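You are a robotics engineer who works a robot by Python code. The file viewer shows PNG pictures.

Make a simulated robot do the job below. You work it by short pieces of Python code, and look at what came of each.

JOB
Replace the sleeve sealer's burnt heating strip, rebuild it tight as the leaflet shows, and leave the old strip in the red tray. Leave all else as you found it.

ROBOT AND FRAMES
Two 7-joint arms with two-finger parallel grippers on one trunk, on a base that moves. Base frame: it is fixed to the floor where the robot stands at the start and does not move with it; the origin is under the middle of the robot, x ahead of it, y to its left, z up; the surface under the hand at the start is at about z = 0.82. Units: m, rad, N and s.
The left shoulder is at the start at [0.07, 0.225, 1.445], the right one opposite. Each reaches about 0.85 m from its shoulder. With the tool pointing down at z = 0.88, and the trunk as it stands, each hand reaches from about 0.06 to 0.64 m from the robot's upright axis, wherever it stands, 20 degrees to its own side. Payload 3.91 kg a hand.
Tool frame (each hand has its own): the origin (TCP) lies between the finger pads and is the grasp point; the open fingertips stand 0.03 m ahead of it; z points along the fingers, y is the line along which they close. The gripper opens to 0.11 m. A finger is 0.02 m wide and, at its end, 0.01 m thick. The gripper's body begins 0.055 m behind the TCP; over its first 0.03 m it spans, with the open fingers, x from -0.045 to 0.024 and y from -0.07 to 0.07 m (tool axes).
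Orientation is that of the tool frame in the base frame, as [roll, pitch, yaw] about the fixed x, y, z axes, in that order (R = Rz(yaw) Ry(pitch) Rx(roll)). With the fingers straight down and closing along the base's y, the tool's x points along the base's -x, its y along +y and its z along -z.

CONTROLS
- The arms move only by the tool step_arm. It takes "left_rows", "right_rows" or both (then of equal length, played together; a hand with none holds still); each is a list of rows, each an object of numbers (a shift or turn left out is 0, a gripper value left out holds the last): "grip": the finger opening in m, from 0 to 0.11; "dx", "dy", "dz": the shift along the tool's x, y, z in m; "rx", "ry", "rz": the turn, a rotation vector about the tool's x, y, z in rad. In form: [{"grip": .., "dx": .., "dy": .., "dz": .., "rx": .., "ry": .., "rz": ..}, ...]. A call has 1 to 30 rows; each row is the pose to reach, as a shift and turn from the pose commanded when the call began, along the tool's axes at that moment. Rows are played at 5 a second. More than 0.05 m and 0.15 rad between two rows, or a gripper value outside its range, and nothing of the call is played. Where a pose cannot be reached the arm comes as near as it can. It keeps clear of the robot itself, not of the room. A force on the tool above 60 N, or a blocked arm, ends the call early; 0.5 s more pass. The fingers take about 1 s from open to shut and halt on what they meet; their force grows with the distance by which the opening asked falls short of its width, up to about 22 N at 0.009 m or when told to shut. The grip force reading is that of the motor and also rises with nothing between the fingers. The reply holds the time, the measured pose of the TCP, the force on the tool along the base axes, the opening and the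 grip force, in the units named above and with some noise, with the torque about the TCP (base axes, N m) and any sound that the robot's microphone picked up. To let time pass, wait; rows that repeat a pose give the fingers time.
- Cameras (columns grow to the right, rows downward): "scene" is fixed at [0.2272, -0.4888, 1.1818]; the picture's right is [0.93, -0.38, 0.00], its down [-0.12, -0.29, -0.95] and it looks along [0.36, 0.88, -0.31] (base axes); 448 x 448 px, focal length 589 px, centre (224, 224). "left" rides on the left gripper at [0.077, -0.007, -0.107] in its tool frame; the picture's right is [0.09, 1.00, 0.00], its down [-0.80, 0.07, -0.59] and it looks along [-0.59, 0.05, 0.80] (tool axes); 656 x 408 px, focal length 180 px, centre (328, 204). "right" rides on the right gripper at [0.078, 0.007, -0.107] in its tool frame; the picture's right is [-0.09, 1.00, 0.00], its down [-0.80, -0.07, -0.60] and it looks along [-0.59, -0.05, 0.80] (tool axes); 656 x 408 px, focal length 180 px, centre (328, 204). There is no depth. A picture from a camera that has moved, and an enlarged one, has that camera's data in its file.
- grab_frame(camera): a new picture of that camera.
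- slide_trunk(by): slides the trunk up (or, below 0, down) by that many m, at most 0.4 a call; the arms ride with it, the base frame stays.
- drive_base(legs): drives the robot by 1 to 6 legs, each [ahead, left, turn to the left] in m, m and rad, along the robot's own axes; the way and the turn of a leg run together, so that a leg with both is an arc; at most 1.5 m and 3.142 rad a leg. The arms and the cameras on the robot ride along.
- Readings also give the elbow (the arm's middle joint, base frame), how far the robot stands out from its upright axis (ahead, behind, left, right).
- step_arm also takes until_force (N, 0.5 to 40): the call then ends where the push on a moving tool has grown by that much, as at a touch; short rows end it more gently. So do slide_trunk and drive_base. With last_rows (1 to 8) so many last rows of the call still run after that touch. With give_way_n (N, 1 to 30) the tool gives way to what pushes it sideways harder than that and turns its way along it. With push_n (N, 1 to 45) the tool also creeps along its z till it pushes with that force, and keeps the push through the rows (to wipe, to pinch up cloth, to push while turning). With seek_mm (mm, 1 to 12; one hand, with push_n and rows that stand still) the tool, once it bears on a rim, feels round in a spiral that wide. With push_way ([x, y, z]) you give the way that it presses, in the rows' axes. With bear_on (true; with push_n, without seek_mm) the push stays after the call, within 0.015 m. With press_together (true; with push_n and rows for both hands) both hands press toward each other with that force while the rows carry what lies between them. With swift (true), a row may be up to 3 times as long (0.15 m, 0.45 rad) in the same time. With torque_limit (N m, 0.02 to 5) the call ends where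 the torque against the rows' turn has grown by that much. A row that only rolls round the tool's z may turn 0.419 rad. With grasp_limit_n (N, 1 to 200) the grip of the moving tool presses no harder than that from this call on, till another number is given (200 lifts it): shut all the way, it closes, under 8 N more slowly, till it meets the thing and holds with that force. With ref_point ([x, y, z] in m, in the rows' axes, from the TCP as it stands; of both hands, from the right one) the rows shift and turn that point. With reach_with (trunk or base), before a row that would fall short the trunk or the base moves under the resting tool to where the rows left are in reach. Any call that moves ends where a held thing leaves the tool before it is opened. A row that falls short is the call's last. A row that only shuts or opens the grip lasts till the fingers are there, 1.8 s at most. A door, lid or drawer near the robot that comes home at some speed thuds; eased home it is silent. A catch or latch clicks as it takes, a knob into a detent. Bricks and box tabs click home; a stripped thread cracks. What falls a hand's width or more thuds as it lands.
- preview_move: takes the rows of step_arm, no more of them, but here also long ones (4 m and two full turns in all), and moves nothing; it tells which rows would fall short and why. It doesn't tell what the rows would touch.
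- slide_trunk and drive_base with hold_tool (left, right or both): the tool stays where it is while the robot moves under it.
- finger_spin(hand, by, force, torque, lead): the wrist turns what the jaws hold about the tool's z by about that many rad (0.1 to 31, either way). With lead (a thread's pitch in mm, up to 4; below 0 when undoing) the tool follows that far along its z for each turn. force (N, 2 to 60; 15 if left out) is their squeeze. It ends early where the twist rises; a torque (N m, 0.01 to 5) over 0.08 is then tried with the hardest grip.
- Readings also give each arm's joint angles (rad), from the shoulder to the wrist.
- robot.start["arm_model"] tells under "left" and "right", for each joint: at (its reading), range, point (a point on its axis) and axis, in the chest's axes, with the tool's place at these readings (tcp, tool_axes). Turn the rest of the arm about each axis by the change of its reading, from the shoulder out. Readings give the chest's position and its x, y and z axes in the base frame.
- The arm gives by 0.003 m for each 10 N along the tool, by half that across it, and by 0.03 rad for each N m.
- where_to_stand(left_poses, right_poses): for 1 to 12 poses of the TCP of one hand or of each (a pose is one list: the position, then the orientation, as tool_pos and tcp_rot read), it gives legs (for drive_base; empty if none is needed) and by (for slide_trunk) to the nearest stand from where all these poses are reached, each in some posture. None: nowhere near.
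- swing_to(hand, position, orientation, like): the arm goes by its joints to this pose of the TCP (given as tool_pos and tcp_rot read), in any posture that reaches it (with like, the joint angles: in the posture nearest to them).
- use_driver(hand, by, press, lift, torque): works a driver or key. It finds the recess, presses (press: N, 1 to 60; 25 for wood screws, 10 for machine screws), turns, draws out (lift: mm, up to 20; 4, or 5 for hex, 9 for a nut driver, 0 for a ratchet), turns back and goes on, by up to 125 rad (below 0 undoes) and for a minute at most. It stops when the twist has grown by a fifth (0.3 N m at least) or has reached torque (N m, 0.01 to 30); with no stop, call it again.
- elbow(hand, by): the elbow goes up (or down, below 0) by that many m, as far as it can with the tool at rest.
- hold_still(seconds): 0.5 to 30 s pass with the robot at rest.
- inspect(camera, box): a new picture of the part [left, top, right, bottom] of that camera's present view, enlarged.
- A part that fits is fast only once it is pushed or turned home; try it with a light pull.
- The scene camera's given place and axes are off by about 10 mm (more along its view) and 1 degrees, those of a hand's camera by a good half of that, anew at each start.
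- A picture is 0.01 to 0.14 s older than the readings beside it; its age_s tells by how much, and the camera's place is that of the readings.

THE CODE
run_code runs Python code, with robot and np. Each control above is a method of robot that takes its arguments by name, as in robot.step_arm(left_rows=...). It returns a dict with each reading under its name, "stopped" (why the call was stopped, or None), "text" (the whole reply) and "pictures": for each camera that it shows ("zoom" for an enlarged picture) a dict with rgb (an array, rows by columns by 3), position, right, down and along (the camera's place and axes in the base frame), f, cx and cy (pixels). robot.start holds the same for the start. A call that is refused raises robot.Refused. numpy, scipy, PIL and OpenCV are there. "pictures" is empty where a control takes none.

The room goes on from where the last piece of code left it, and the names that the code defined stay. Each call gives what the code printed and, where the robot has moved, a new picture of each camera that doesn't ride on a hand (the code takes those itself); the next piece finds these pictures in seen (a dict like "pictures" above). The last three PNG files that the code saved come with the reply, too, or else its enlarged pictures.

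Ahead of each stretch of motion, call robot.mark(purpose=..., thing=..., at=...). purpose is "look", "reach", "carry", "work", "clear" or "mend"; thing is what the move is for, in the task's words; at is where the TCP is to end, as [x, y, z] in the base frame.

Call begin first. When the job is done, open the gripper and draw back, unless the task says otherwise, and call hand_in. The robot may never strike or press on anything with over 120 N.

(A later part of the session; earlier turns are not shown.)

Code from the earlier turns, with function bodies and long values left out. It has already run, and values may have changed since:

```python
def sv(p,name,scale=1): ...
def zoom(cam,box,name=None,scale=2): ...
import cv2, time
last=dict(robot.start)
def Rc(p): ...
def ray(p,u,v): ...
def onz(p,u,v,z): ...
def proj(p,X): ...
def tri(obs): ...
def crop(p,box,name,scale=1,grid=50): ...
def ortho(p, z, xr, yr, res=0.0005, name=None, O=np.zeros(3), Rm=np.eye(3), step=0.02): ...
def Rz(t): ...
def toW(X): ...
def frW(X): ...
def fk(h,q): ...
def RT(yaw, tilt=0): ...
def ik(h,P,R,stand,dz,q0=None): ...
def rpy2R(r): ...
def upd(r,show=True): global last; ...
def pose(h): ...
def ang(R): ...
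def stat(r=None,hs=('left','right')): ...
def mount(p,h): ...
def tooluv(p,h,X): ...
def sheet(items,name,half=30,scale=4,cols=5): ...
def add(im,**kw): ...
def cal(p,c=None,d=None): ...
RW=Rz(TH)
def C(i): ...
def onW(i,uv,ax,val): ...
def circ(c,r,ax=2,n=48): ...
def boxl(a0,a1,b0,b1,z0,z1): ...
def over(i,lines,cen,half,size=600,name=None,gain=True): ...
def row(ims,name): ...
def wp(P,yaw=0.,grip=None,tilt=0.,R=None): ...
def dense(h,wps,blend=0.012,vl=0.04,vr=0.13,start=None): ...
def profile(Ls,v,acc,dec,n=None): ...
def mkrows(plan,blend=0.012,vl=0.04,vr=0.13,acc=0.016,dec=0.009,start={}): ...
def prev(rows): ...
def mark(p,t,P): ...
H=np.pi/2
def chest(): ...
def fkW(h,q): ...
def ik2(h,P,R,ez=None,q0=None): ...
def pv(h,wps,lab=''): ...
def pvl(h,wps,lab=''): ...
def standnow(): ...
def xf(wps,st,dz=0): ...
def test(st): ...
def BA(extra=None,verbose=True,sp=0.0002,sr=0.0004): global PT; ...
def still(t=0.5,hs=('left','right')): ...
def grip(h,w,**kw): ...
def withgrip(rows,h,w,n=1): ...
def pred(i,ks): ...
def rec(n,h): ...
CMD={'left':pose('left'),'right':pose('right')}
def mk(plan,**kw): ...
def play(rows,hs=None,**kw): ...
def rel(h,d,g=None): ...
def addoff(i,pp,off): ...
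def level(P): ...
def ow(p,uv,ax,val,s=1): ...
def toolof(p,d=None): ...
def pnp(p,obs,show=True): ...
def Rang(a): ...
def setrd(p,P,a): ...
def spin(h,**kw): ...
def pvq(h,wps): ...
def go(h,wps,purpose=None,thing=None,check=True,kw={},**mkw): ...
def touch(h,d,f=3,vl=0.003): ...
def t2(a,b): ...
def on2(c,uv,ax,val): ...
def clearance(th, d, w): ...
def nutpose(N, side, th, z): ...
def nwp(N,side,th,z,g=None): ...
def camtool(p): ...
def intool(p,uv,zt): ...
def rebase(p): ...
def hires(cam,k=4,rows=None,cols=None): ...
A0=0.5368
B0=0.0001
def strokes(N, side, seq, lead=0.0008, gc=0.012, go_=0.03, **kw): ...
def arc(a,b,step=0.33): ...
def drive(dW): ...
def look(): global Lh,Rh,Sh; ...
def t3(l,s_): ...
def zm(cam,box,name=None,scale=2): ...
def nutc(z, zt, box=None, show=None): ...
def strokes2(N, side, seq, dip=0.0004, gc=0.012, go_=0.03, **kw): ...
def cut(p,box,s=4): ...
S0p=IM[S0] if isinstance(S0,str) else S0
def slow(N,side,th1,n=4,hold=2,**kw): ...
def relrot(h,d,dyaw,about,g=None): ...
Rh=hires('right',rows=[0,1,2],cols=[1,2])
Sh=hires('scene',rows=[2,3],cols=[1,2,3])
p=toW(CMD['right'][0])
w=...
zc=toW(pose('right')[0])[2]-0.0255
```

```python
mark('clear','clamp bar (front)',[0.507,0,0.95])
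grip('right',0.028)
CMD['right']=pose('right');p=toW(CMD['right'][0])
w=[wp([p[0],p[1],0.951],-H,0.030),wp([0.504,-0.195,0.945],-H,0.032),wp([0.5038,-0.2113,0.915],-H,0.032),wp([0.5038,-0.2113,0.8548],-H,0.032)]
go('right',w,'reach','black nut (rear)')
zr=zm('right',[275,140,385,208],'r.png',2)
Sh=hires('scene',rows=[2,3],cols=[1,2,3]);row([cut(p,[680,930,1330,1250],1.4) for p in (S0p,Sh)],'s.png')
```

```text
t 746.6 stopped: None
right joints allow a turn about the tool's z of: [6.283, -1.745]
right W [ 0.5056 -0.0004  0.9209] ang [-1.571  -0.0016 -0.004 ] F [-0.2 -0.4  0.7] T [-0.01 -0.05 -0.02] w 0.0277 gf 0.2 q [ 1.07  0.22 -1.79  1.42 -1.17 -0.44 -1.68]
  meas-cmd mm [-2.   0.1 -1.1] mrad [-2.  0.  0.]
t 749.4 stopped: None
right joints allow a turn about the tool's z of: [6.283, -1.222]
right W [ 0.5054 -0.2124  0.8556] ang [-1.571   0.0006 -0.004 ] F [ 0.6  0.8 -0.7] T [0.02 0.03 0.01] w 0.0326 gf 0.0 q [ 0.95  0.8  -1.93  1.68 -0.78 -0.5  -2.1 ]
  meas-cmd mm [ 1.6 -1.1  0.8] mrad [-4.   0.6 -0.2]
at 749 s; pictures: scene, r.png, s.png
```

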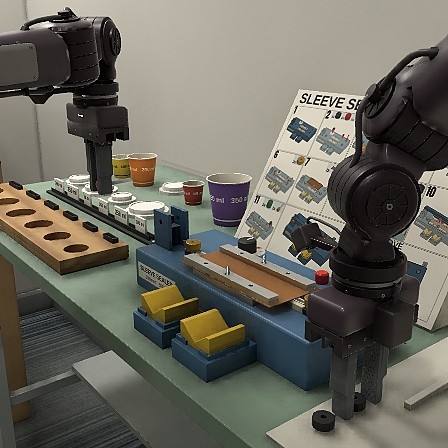

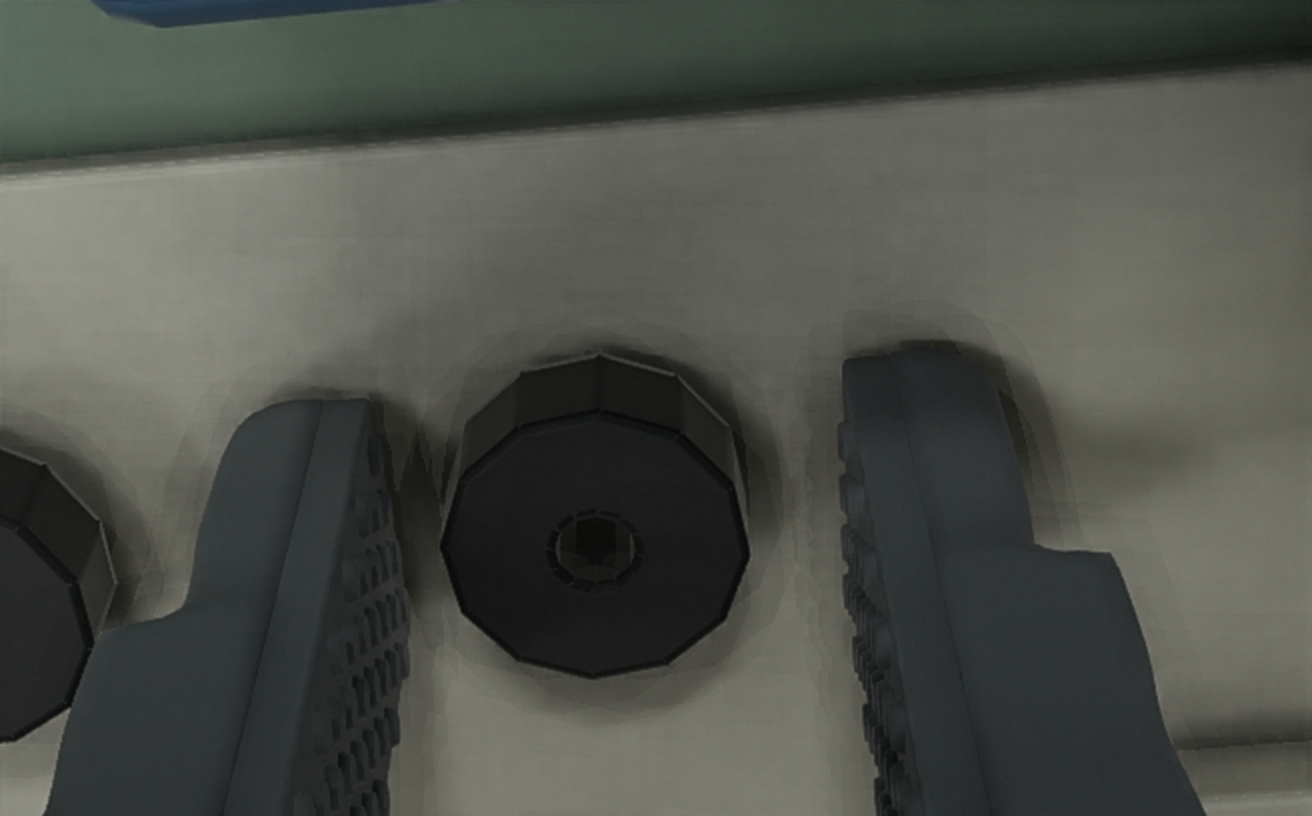

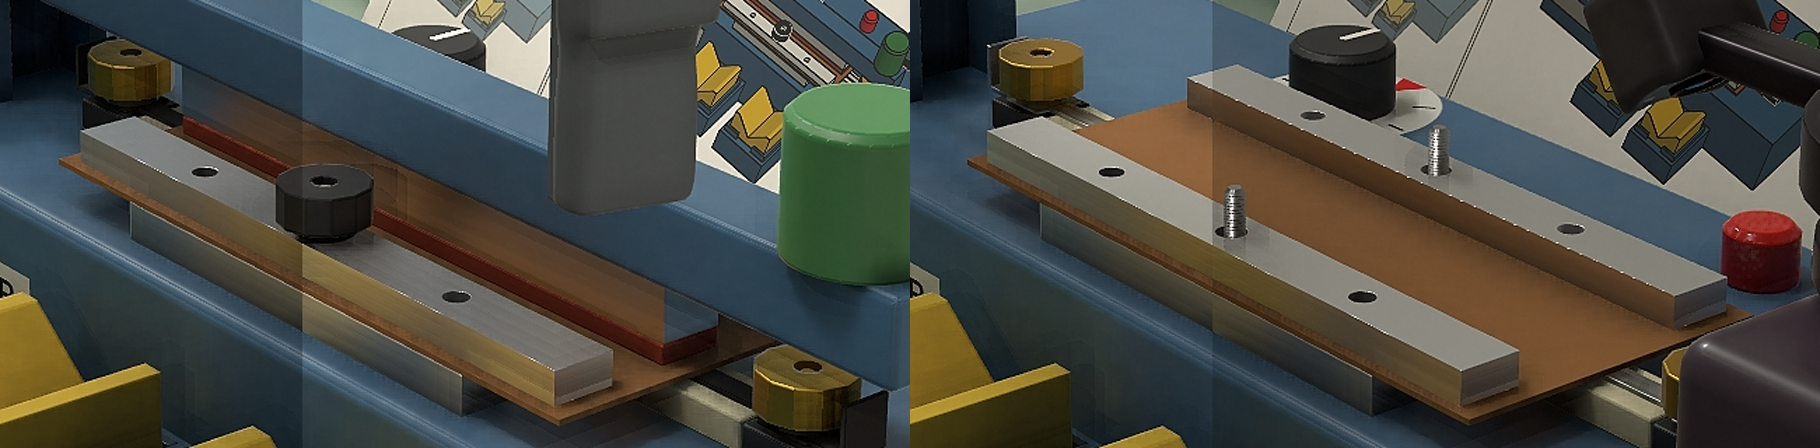

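```python
t=intool(zr,(595/2,548/2),0.022);print(t)
assert np.abs(t[:2]).max()<0.004
play({'right_rows':[{'dx':float(t[0]),'dy':float(t[1]),'grip':0.028},{'dx':float(t[0]),'dy':float(t[1]),'grip':0.0}]})
rec('nutBpick','right')
zr0=zm('right',[275,140,385,208])
CMD['right']=pose('right');p=toW(CMD['right'][0])
w=[wp([p[0],p[1],0.92],-H),wp([0.512,-0.185,0.953],-H),wp([0.562,-0.015,0.958],-H),wp([A0+0.03,B0,0.953],-H),wp([A0+0.03,B0,0.9445],-H)]
go('right',w,'carry','black nut (rear)')
zr=zm('right',[275,140,385,208],'r.png',2)
look()
row([cut(Sh,[900,900,1200,1200],3),cut(Lh,[250,700,550,1000],3)],'s.png')
```

```text
[ 0.0005 -0.0016  0.022 ]
t 750.0 stopped: None
right joints allow a turn about the tool's z of: [6.283, -1.222]
right W [ 0.503  -0.2108  0.8557] ang [-1.571   0.0006 -0.004 ] F [-0.1 -0.7 -0.1] T [0.   0.01 0.  ] w 0.0209 gf 22.2 q [ 0.95  0.8  -1.93  1.68 -0.78 -0.5  -2.09]
  meas-cmd mm [0.8 0.  0.9] mrad [-4.   0.6 -0.2]
rec nutBpick [ 0.503  -0.2108  0.8557] [-1.571   0.0006 -0.004 ]
t 752.7 stopped: None
right joints allow a turn about the tool's z of: [5.061, -1.745]
right W [ 0.5668 -0.0012  0.9447] ang [-1.57   -0.0016 -0.003 ] F [-0.5  0.1 -0.2] T [ 0.03  0.01 -0.02] w 0.0208 gf 22.3 q [ 1.15  0.24 -1.74  1.33 -1.2  -0.34 -1.78]
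  meas-cmd mm [ 0.  -1.3  0.2] mrad [-3.  -1.6  0.8]
at 753 s; pictures: scene, r.png, s.png
```

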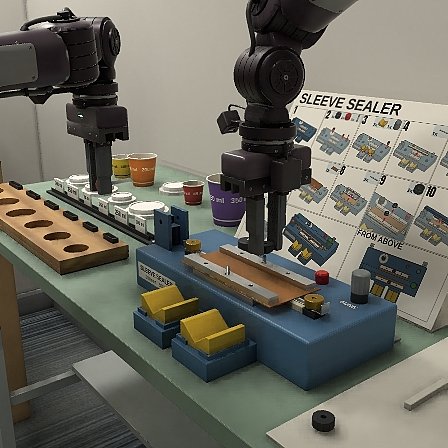

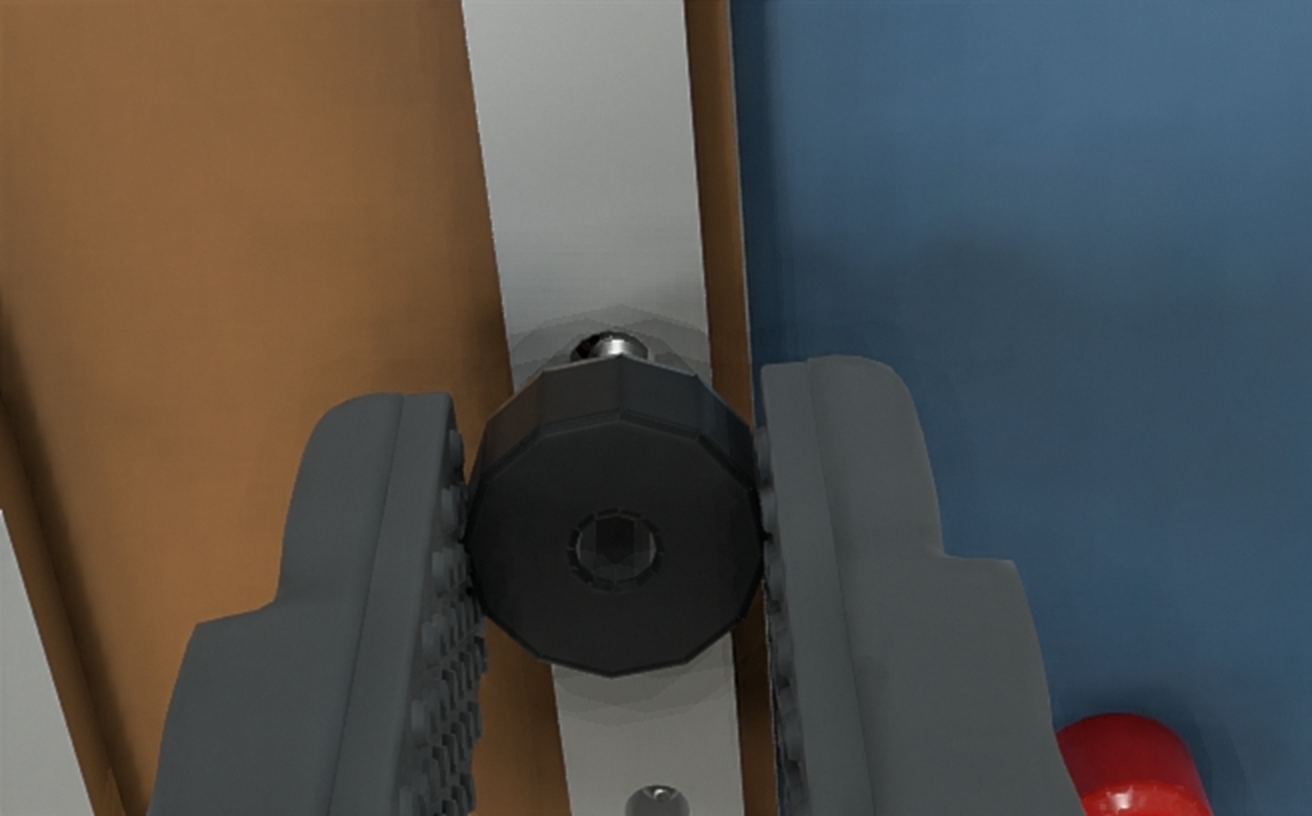

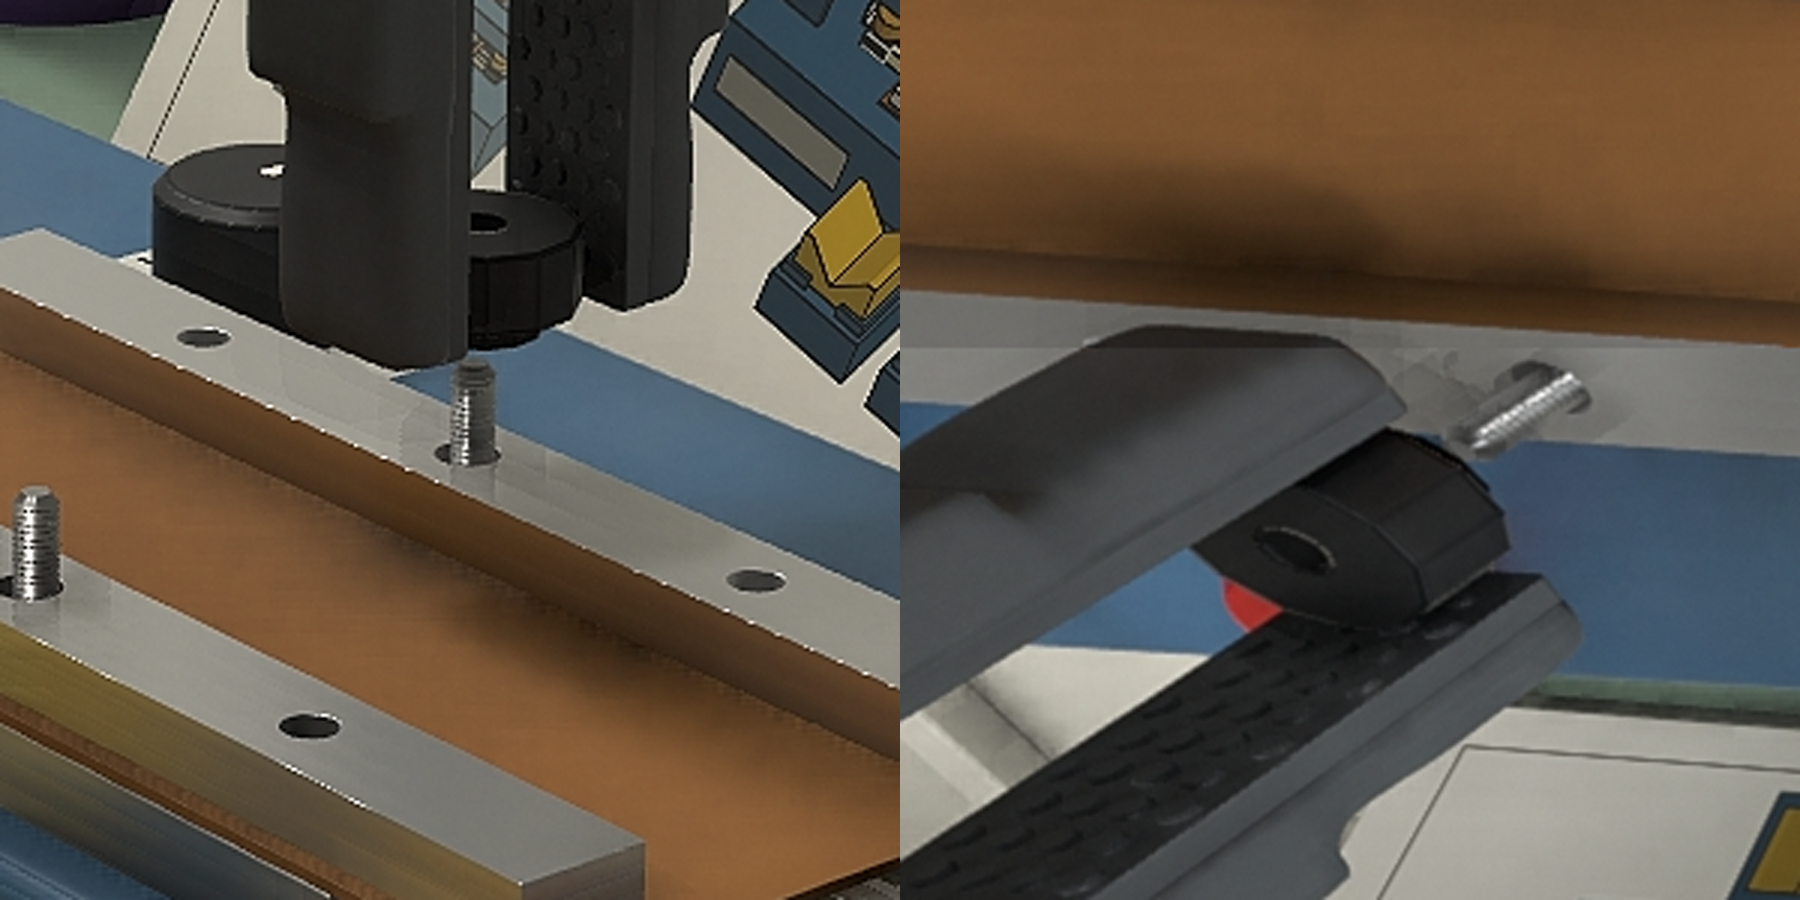

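```python
p=toW(pose('right')[0])
print('nut',onW(zr,(616/2,547/2),2,p[2]-0.022),intool(zr,(616/2,547/2),0.022))
print('tri nut',t3((250+(1295-900)/3,700+549/3),(900+478/3,900+222/3)),'stud',t3((250+(1468-900)/3,700+442/3),(900+474/3,900+366/3)))
```

```text
nut [ 0.5668 -0.0008  0.9228] [ 0.0004 -0.0001  0.022 ]
tri nut (array([0.5676, 0.0006, 0.9244]), [0.3, 0.3]) stud (array([0.5677, 0.0011, 0.9074]), [0.0, 0.0])
at 753 s; pictures: none, as the robot has not moved
```

```python
mark('carry','black nut (rear)',[A0+0.03,B0,0.934])
r=play(mk({'right':[rel('right',[0.0,0.0005,-0.002]),rel('right',[0.0,0.0005,-0.0128])]},vl=0.003,acc=0.002,dec=0.002,blend=0.001),until_force=6)
zr=zm('right',[275,140,385,208]);zs=zm('scene',[225,225,300,300])
row([zr['rgb'],cv2.resize(zs['rgb'],(408,408))],'s.png')
```

```text
t 755.1 stopped: stopped in row 6 (right hand): the force on the tool changed by as much as was asked; the commanded pose now lies on the row's line, as far along as the tool got
right joints allow a turn about the tool's z of: [6.283, -1.745] | stopped in row 6 (right hand): the force on the tool changed by as much as was asked; the commanded pose now lies on the row's line, as far along as the tool got
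right W [ 0.5668 -0.0002  0.9336] ang [-1.568  -0.0006 -0.003 ] F [-0.5 -0.6 -0.9] T [-0.03  0.02  0.04] w 0.0208 gf 22.1 q [ 1.13  0.22 -1.76  1.29 -1.18 -0.34 -1.8 ]
  meas-cmd mm [0. 0. 0.] mrad [0. 0. 0.]
at 755 s; pictures: scene, s.png
```

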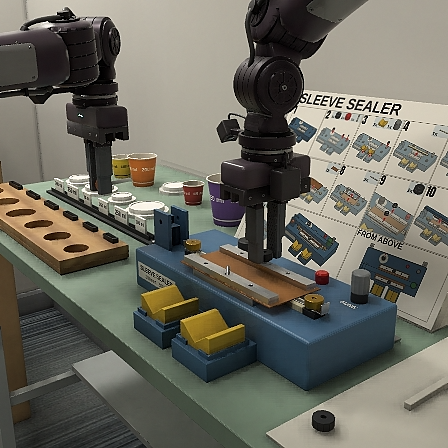

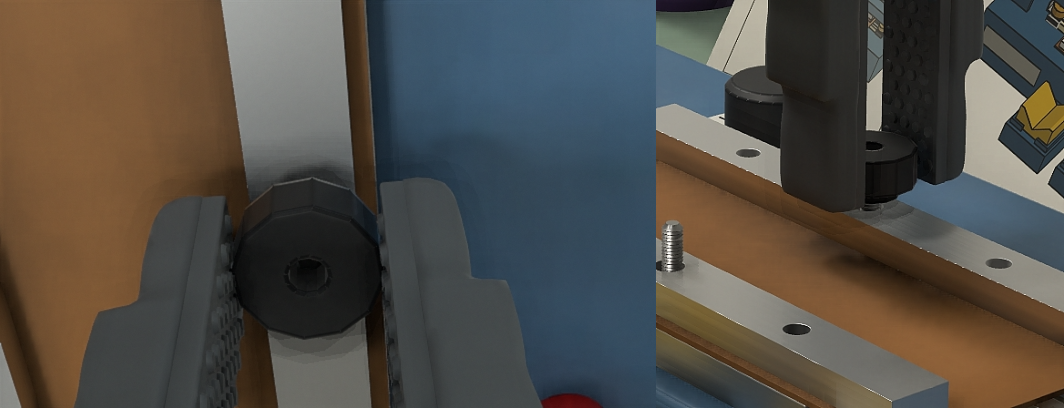

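```python
mark('work','black nut (rear)',[A0+0.03,B0,0.9305])
r=spin('right',by=28,force=18,lead=0.8,torque=0.2)
zr=zm('right',[275,140,385,208]);zs=zm('scene',[225,225,300,300])
row([zr['rgb'],cv2.resize(zs['rgb'],(408,408))],'s.png')
```

```text
t 822.4 stopped: None
fingers rolled: 24.26 | strokes: 8
right W [0.5664 0.0002 0.9336] ang [-0.712  -0.0007 -0.0053] F [ 0.1 -0.9  0.4] T [ 0.01 -0.01  0.01] w 0.0325 gf 0.0 q [ 0.37 -0.02 -0.45  1.21 -1.4  -1.43  2.84]
at 822 s; pictures: scene, s.png
```

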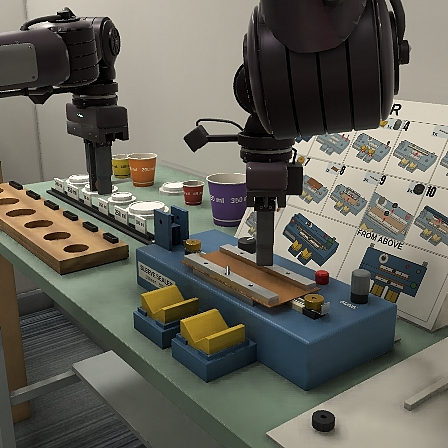

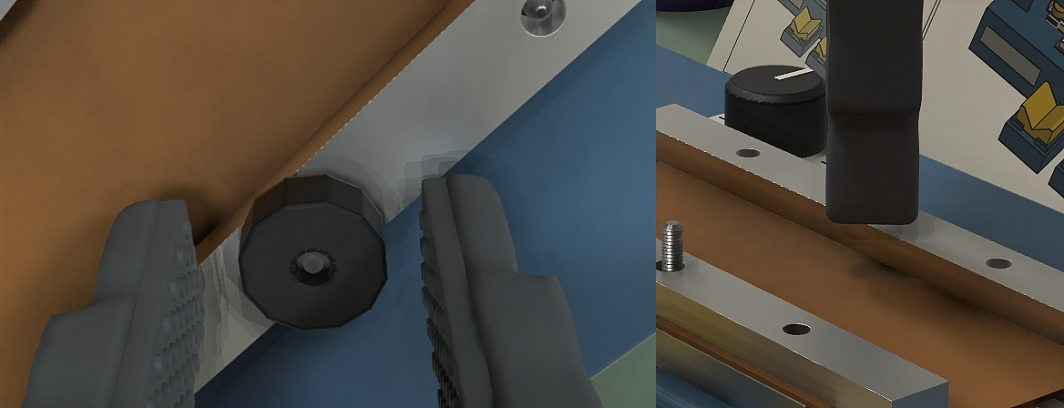

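```python
print(r['text'])
look()
crop(Lh,[250,700,550,1000],'l.png',3,50)
sv(zr,'r.png',2)
```

```text
clock: 822.4
left_tool_pos: [0.386, 0.3914, 0.9807]
left_tcp_rot: [3.14, 0.0, -2.873]
left_ft_force: [0.0, -0.1, 0.2]
left_mean force: [0.31, 0.15, -0.03]
left_torque: [-0.02, 0.0, -0.02]
left_grip_width: 0.0166
left_grasp_force: 21.9
left_joint angles: [-0.049, 0.08, -0.038, 1.773, 0.478, -1.737, -0.726]
left_elbow: [0.0951, 0.1857, 1.1397]
right_tool_pos: [0.5462, 0.1498, 0.9336]
right_tcp_rot: [-3.138, 0.004, 2.697]
right_ft_force: [0.3, -0.9, 0.4]
right_mean force: [0.35, 0.59, -0.44]
right_torque: [0.01, -0.01, 0.01]
right_grip_width: 0.0325
right_grasp_force: 0.0
right_joint angles: [0.367, -0.017, -0.454, 1.206, -1.398, -1.431, 2.838]
right_elbow: [0.4378, -0.139, 1.1633]
trunk travel left (down, up): [-0.932, 0.008]
robot x, y, heading: [0.1662, -0.0646, 0.563]
stands out: [0.503, 0.265, 0.327, 0.285]
chest position: [0.1666, -0.0613, 1.4359]
chest axes: [[0.8451, 0.5346, -0.0032], [-0.5346, 0.8451, -0.0007], [0.0024, 0.0023, 1.0]]
fingers rolled: 24.26
strokes: 8
at 823 s; pictures: scene, l.png, r.png
```

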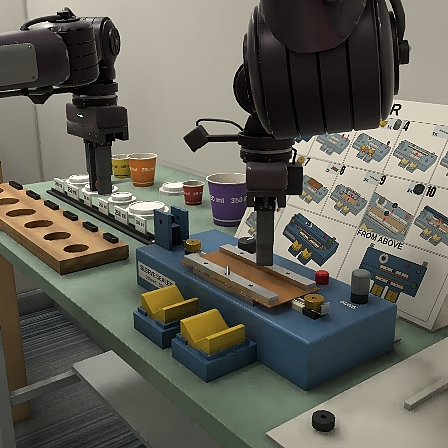

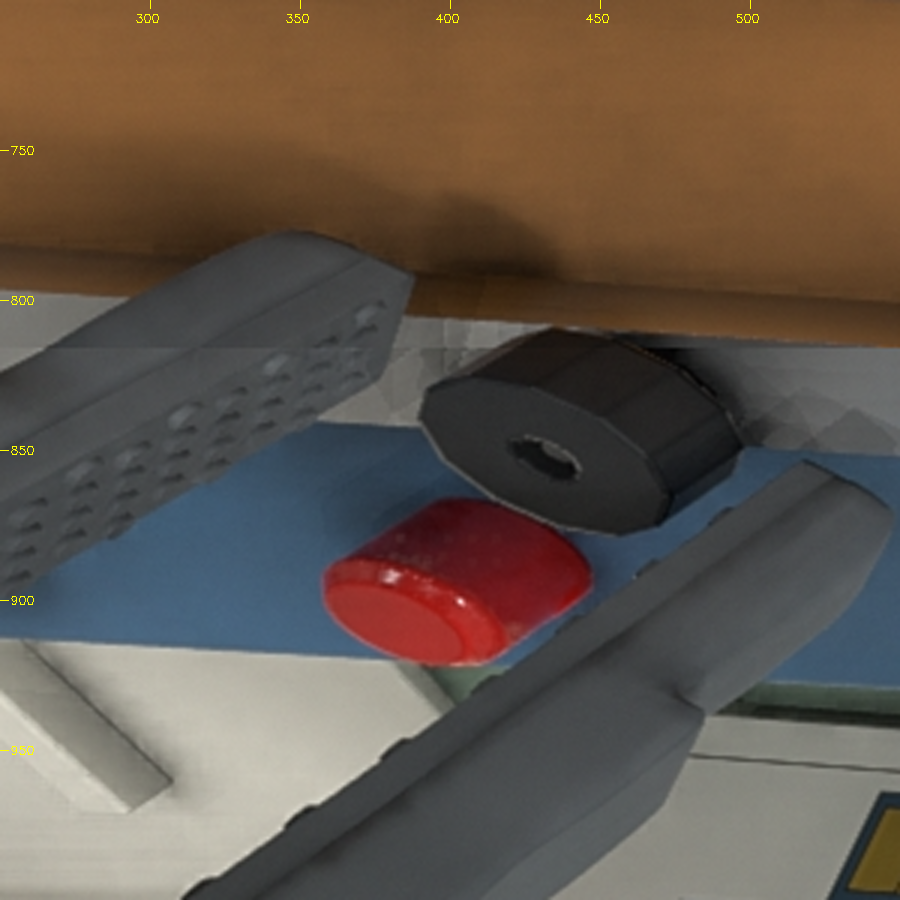

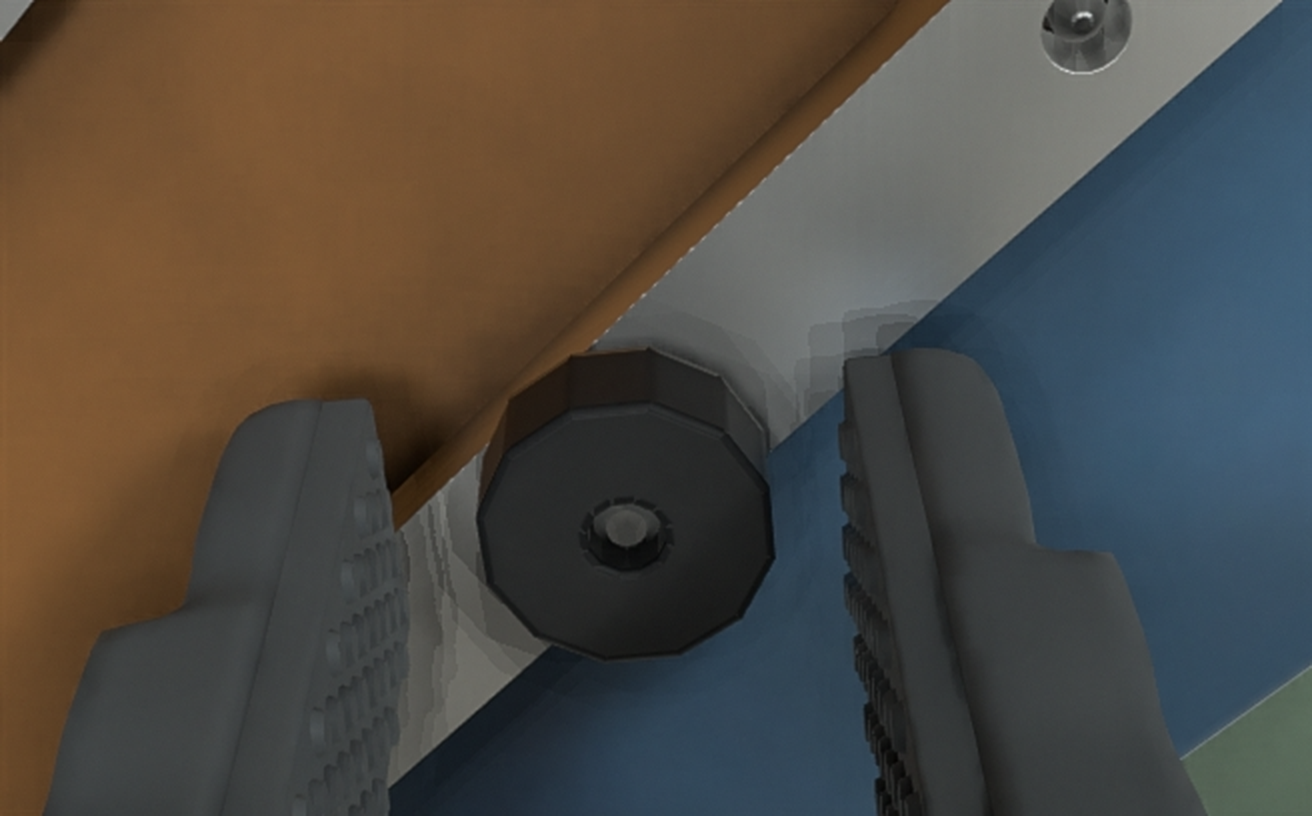

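```python
play({'right_rows':[{'dz':0.002}]})
r=spin('right',by=4.5,force=22,lead=0.8,torque=0.2)
print(r['text'].split('chest axes')[1])
zr=zm('right',[275,140,385,208]);zs=zm('scene',[225,225,300,300])
row([zr['rgb'],cv2.resize(zs['rgb'],(408,408))],'s.png')
```

```text
t 823.6 stopped: None
right joints allow a turn about the tool's z of: [2.269, -6.283]
right W [ 0.5687 -0.001   0.9319] ang [-0.712  -0.0007 -0.0053] F [-1.   1.   0.1] T [-0.02  0.01  0.01] w 0.0325 gf 0.1 q [ 0.36 -0.02 -0.45  1.21 -1.36 -1.43  2.8 ]
  meas-cmd mm [ 2.4 -1.2  0.3] mrad [0. 0. 0.]
t 846.6 stopped: the twist at the wrist rose to the torque asked for
fingers rolled: 2.112 | strokes: 4 | stopped: the twist at the wrist rose to the torque asked for
right W [0.5675 0.0003 0.9331] ang [ 0.2432  0.0033 -0.0076] F [-0.2 -0.1 -0.1] T [ 0.02  0.03 -0.04] w 0.0325 gf 0.0 q [ 0.17 -0.07 -0.38  1.38 -0.72 -1.57  1.16]
: [[0.8451, 0.5346, -0.003], [-0.5346, 0.8451, -0.0008], [0.0022, 0.0023, 1.0]]
fingers rolled: 2.112
strokes: 4
stopped: the twist at the wrist rose to the torque asked for
at 847 s; pictures: scene, s.png
```

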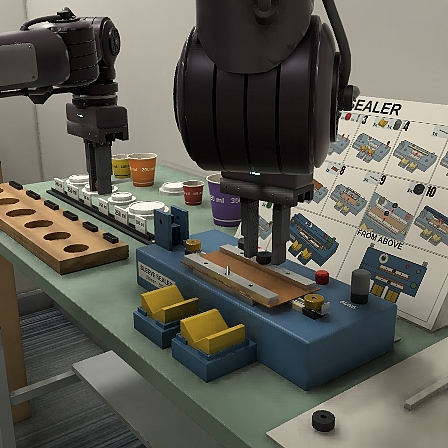

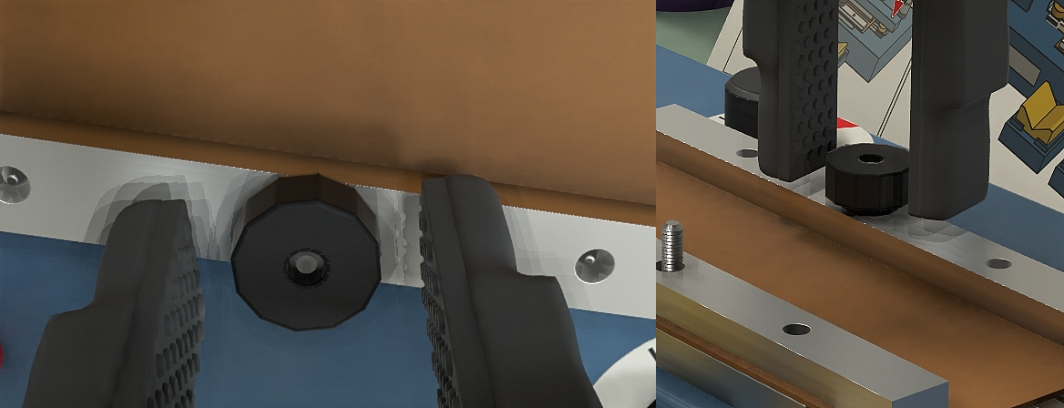

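```python
CMD['right']=pose('right');p=toW(CMD['right'][0]);y0=ang(CMD['right'][1])[0]
NF=np.array([0.4556,-0.2136])
for y in (H,2.2,2.8,3.14):
    w=[wp([p[0],p[1],0.955],y0),wp([0.51,-0.10,0.955],(y0+y)/2),wp([NF[0],NF[1],0.93],y),wp([NF[0],NF[1],0.855],y),wp([NF[0],NF[1],0.94],y),wp([A0-0.03,B0,0.955],y),wp([A0-0.03,B0,0.933],y)]
    print(y,pvq('right',w))
Sh=hires('scene',rows=[2,3],cols=[1,2,3])
print(onW(Sh,(1294,1668),2,0.8335))
```

```text
1.5707963267948966 .
2.2 .
2.8 .
3.14 .
[ 0.4556 -0.2127  0.8335]
at 847 s; pictures: scene, 1334_zoom.png, 1335_zoom.png, 1336_zoom.png
```

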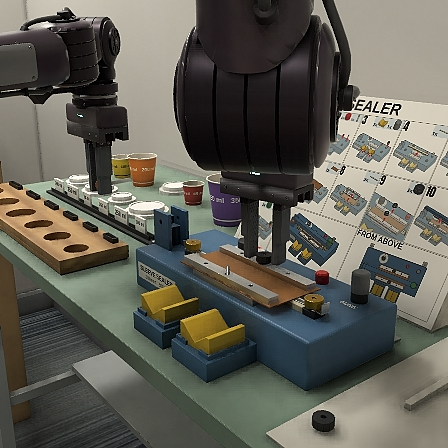

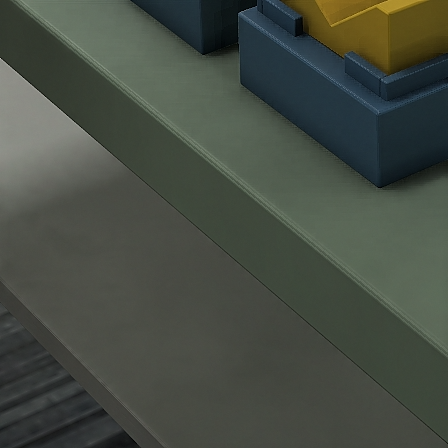

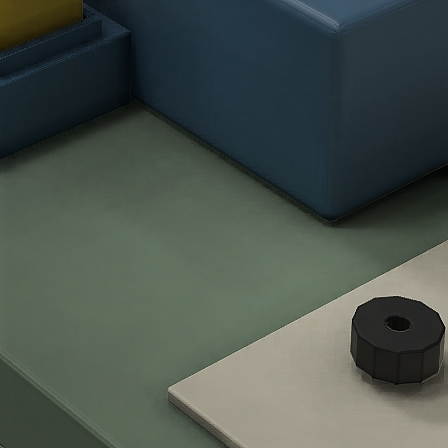

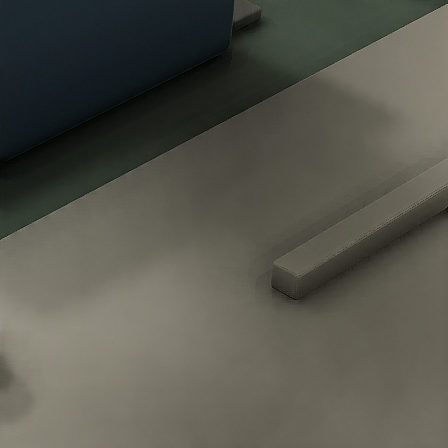

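```python
NF=np.array([0.4556,-0.2133])
w=[wp([p[0],p[1],0.956],y0,0.0325),wp([0.50,-0.12,0.955],1.15,0.0325),wp([NF[0]+0.002,NF[1]+0.005,0.935],H,0.0325),wp([NF[0],NF[1],0.905],H,0.0325),wp([NF[0],NF[1],0.8545],H,0.0325)]
go('right',w,'reach','black nut (front)')
zr=zm('right',[275,140,385,208],'r.png',2)
```

```text
t 851.0 stopped: None
right joints allow a turn about the tool's z of: [2.443, -4.363]
right W [ 0.4535 -0.2143  0.8537] ang [ 1.5642 -0.0026  0.006 ] F [-0.6  1.   0.4] T [ 0.04  0.04 -0.03] w 0.0327 gf 0.2 q [-0.44  0.36 -0.22  1.79 -0.64 -1.19 -0.3 ]
  meas-cmd mm [-2.1 -1.  -0.8] mrad [ 6.  -2.6 -6.6]
at 851 s; pictures: scene, r.png
```

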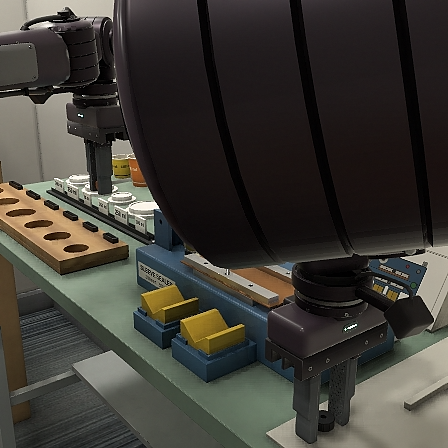

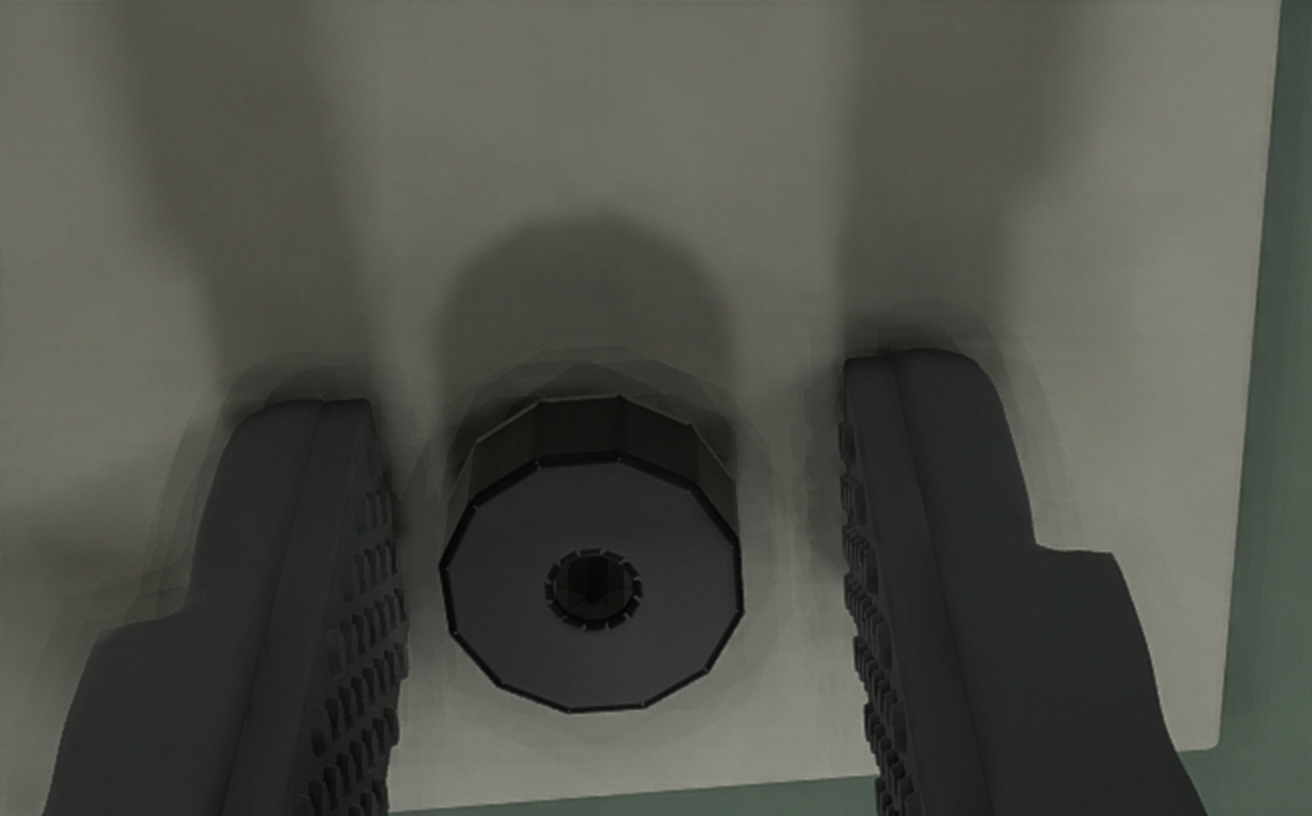

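```python
print(last['right_elbow'])
t=intool(zr,(594/2,588/2),0.0205);print(t)
assert np.abs(t[:2]).max()<0.004
play({'right_rows':[{'dx':float(t[0]),'dy':float(t[1]),'grip':0.028},{'dx':float(t[0]),'dy':float(t[1]),'grip':0.0}]})
rec('nutFpick','right')
CMD['right']=pose('right');p=toW(CMD['right'][0])
YF=2.6
w=[wp([p[0],p[1],0.92],H),wp([0.463,-0.185,0.953],H+0.1),wp([0.503,-0.015,0.958],YF-0.03),wp([A0-0.03,B0,0.953],YF),wp([A0-0.03,B0,0.944],YF)]
go('right',w,'carry','black nut (front)')
zr=zm('right',[275,140,385,208],'r.png',2)
look()
row([cut(Sh,[760,930,1060,1230],3),cut(Lh,[150,550,450,850],3)],'s.png')
```

```text
[0.3126, -0.3576, 1.1731]
[-0.0019 -0.0019  0.0205]
t 851.9 stopped: None
right joints allow a turn about the tool's z of: [2.443, -4.363]
right W [ 0.4547 -0.2108  0.8551] ang [ 1.5632 -0.0006  0.006 ] F [-0.8 -0.5  3.5] T [-0.07  0.02 -0.04] w 0.0207 gf 21.7 q [-0.43  0.35 -0.22  1.78 -0.65 -1.2  -0.3 ]
  meas-cmd mm [-2.8  0.6  0.6] mrad [ 6.  -0.6 -7.6]
rec nutFpick [ 0.4547 -0.2108  0.8551] [ 1.5632 -0.0006  0.006 ]
t 855.0 stopped: None
right joints allow a turn about the tool's z of: [5.934, -2.443]
right W [0.508  0.0017 0.9409] ang [ 2.5982  0.0012 -0.0058] F [ 0.1 -0.   0. ] T [-0.01 -0.04 -0.03] w 0.0207 gf 22.0 q [ 0.08 -0.09 -0.39  1.49 -1.11 -1.63 -0.79]
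  meas-cmd mm [ 1.2  1.6 -3.1] mrad [-5.8  1.2 -1.8]
at 856 s; pictures: scene, r.png, s.png
```

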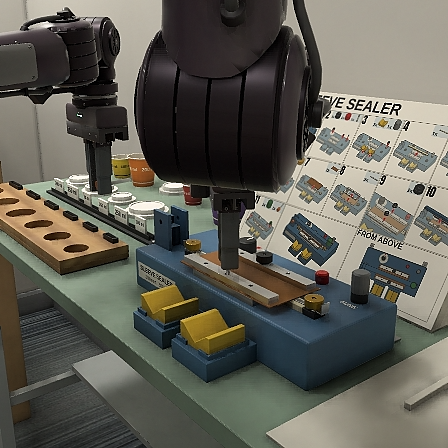

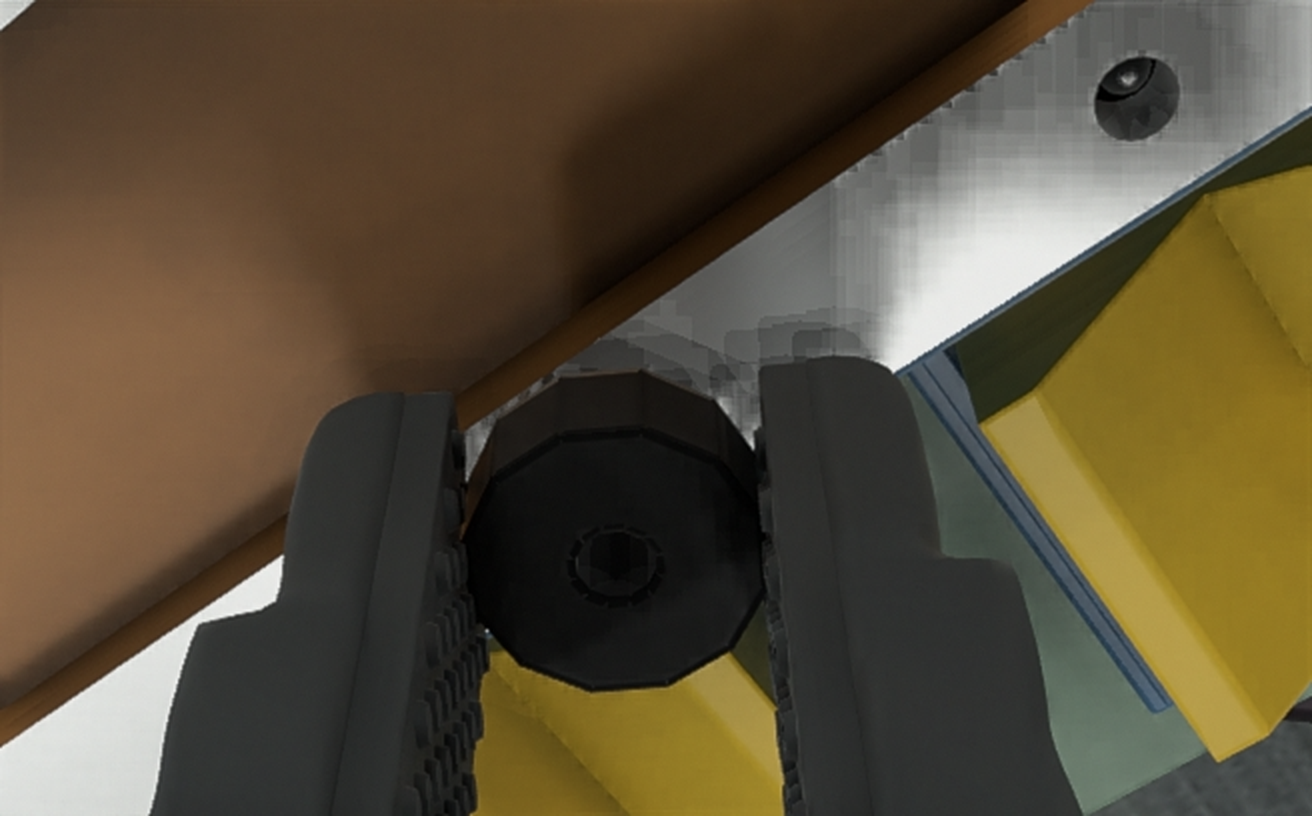

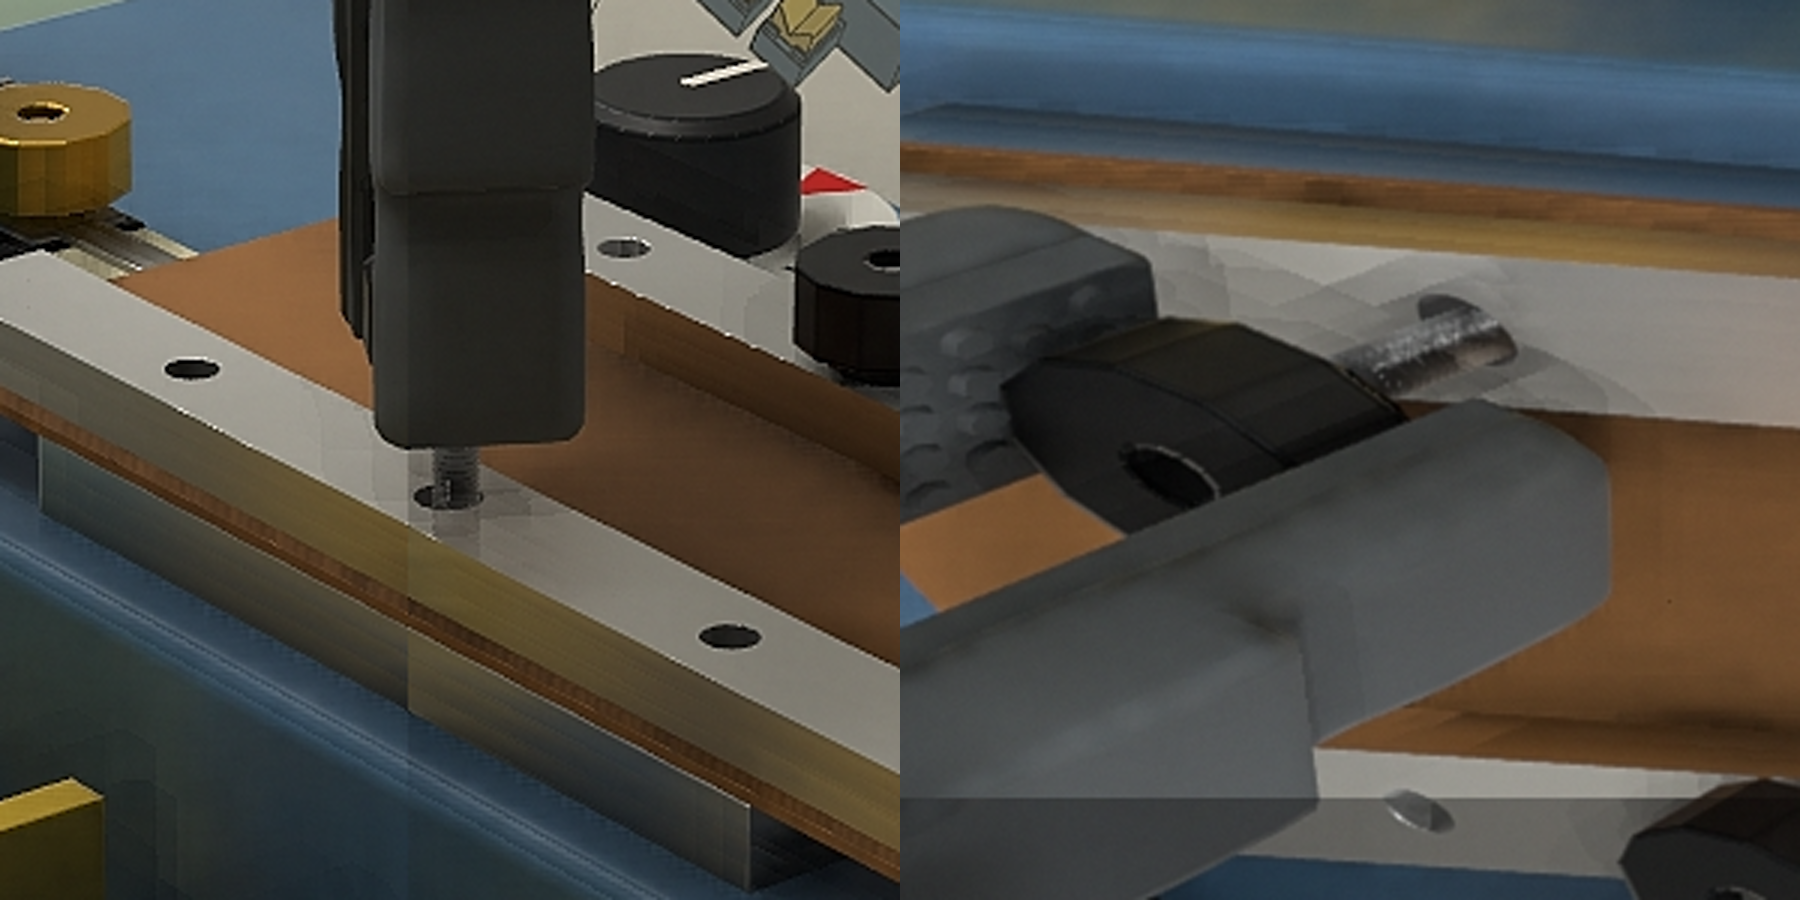

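```python
p=toW(pose('right')[0]);print(p)
t=intool(zr,(617/2,564/2),0.0207);print('intool',t)
print('nut',onW(zr,(617/2,564/2),2,p[2]-0.0207),'pin tip (true 0.5068,-0.0449)',onW(zr,(1128/2,78/2),2,0.896),'hole',onW(zr,(1137/2,97/2),2,0.8976))
print('left: nut',onW(Lh,(150+(1172-900)/3,550+478/3),2,p[2]-0.0207),'stud foot',onW(Lh,(150+(1478-900)/3,550+335/3),2,0.8976))
ortho(C(Rh),0.8976,(0.48,0.59),(-0.07,0.07),0.00012,'o.png',Rm=RW,step=0.01);
```

```text
[0.5079 0.0014 0.9412]
intool [-0.0002 -0.0001  0.0207]
nut [0.508  0.0017 0.9205] pin tip (true 0.5068,-0.0449) [ 0.5071 -0.0441  0.896 ] hole [ 0.5061 -0.044   0.8976]
left: nut [ 0.5107 -0.0046  0.9205] stud foot [ 0.5072 -0.0006  0.8976]
at 856 s; pictures: o.png
```

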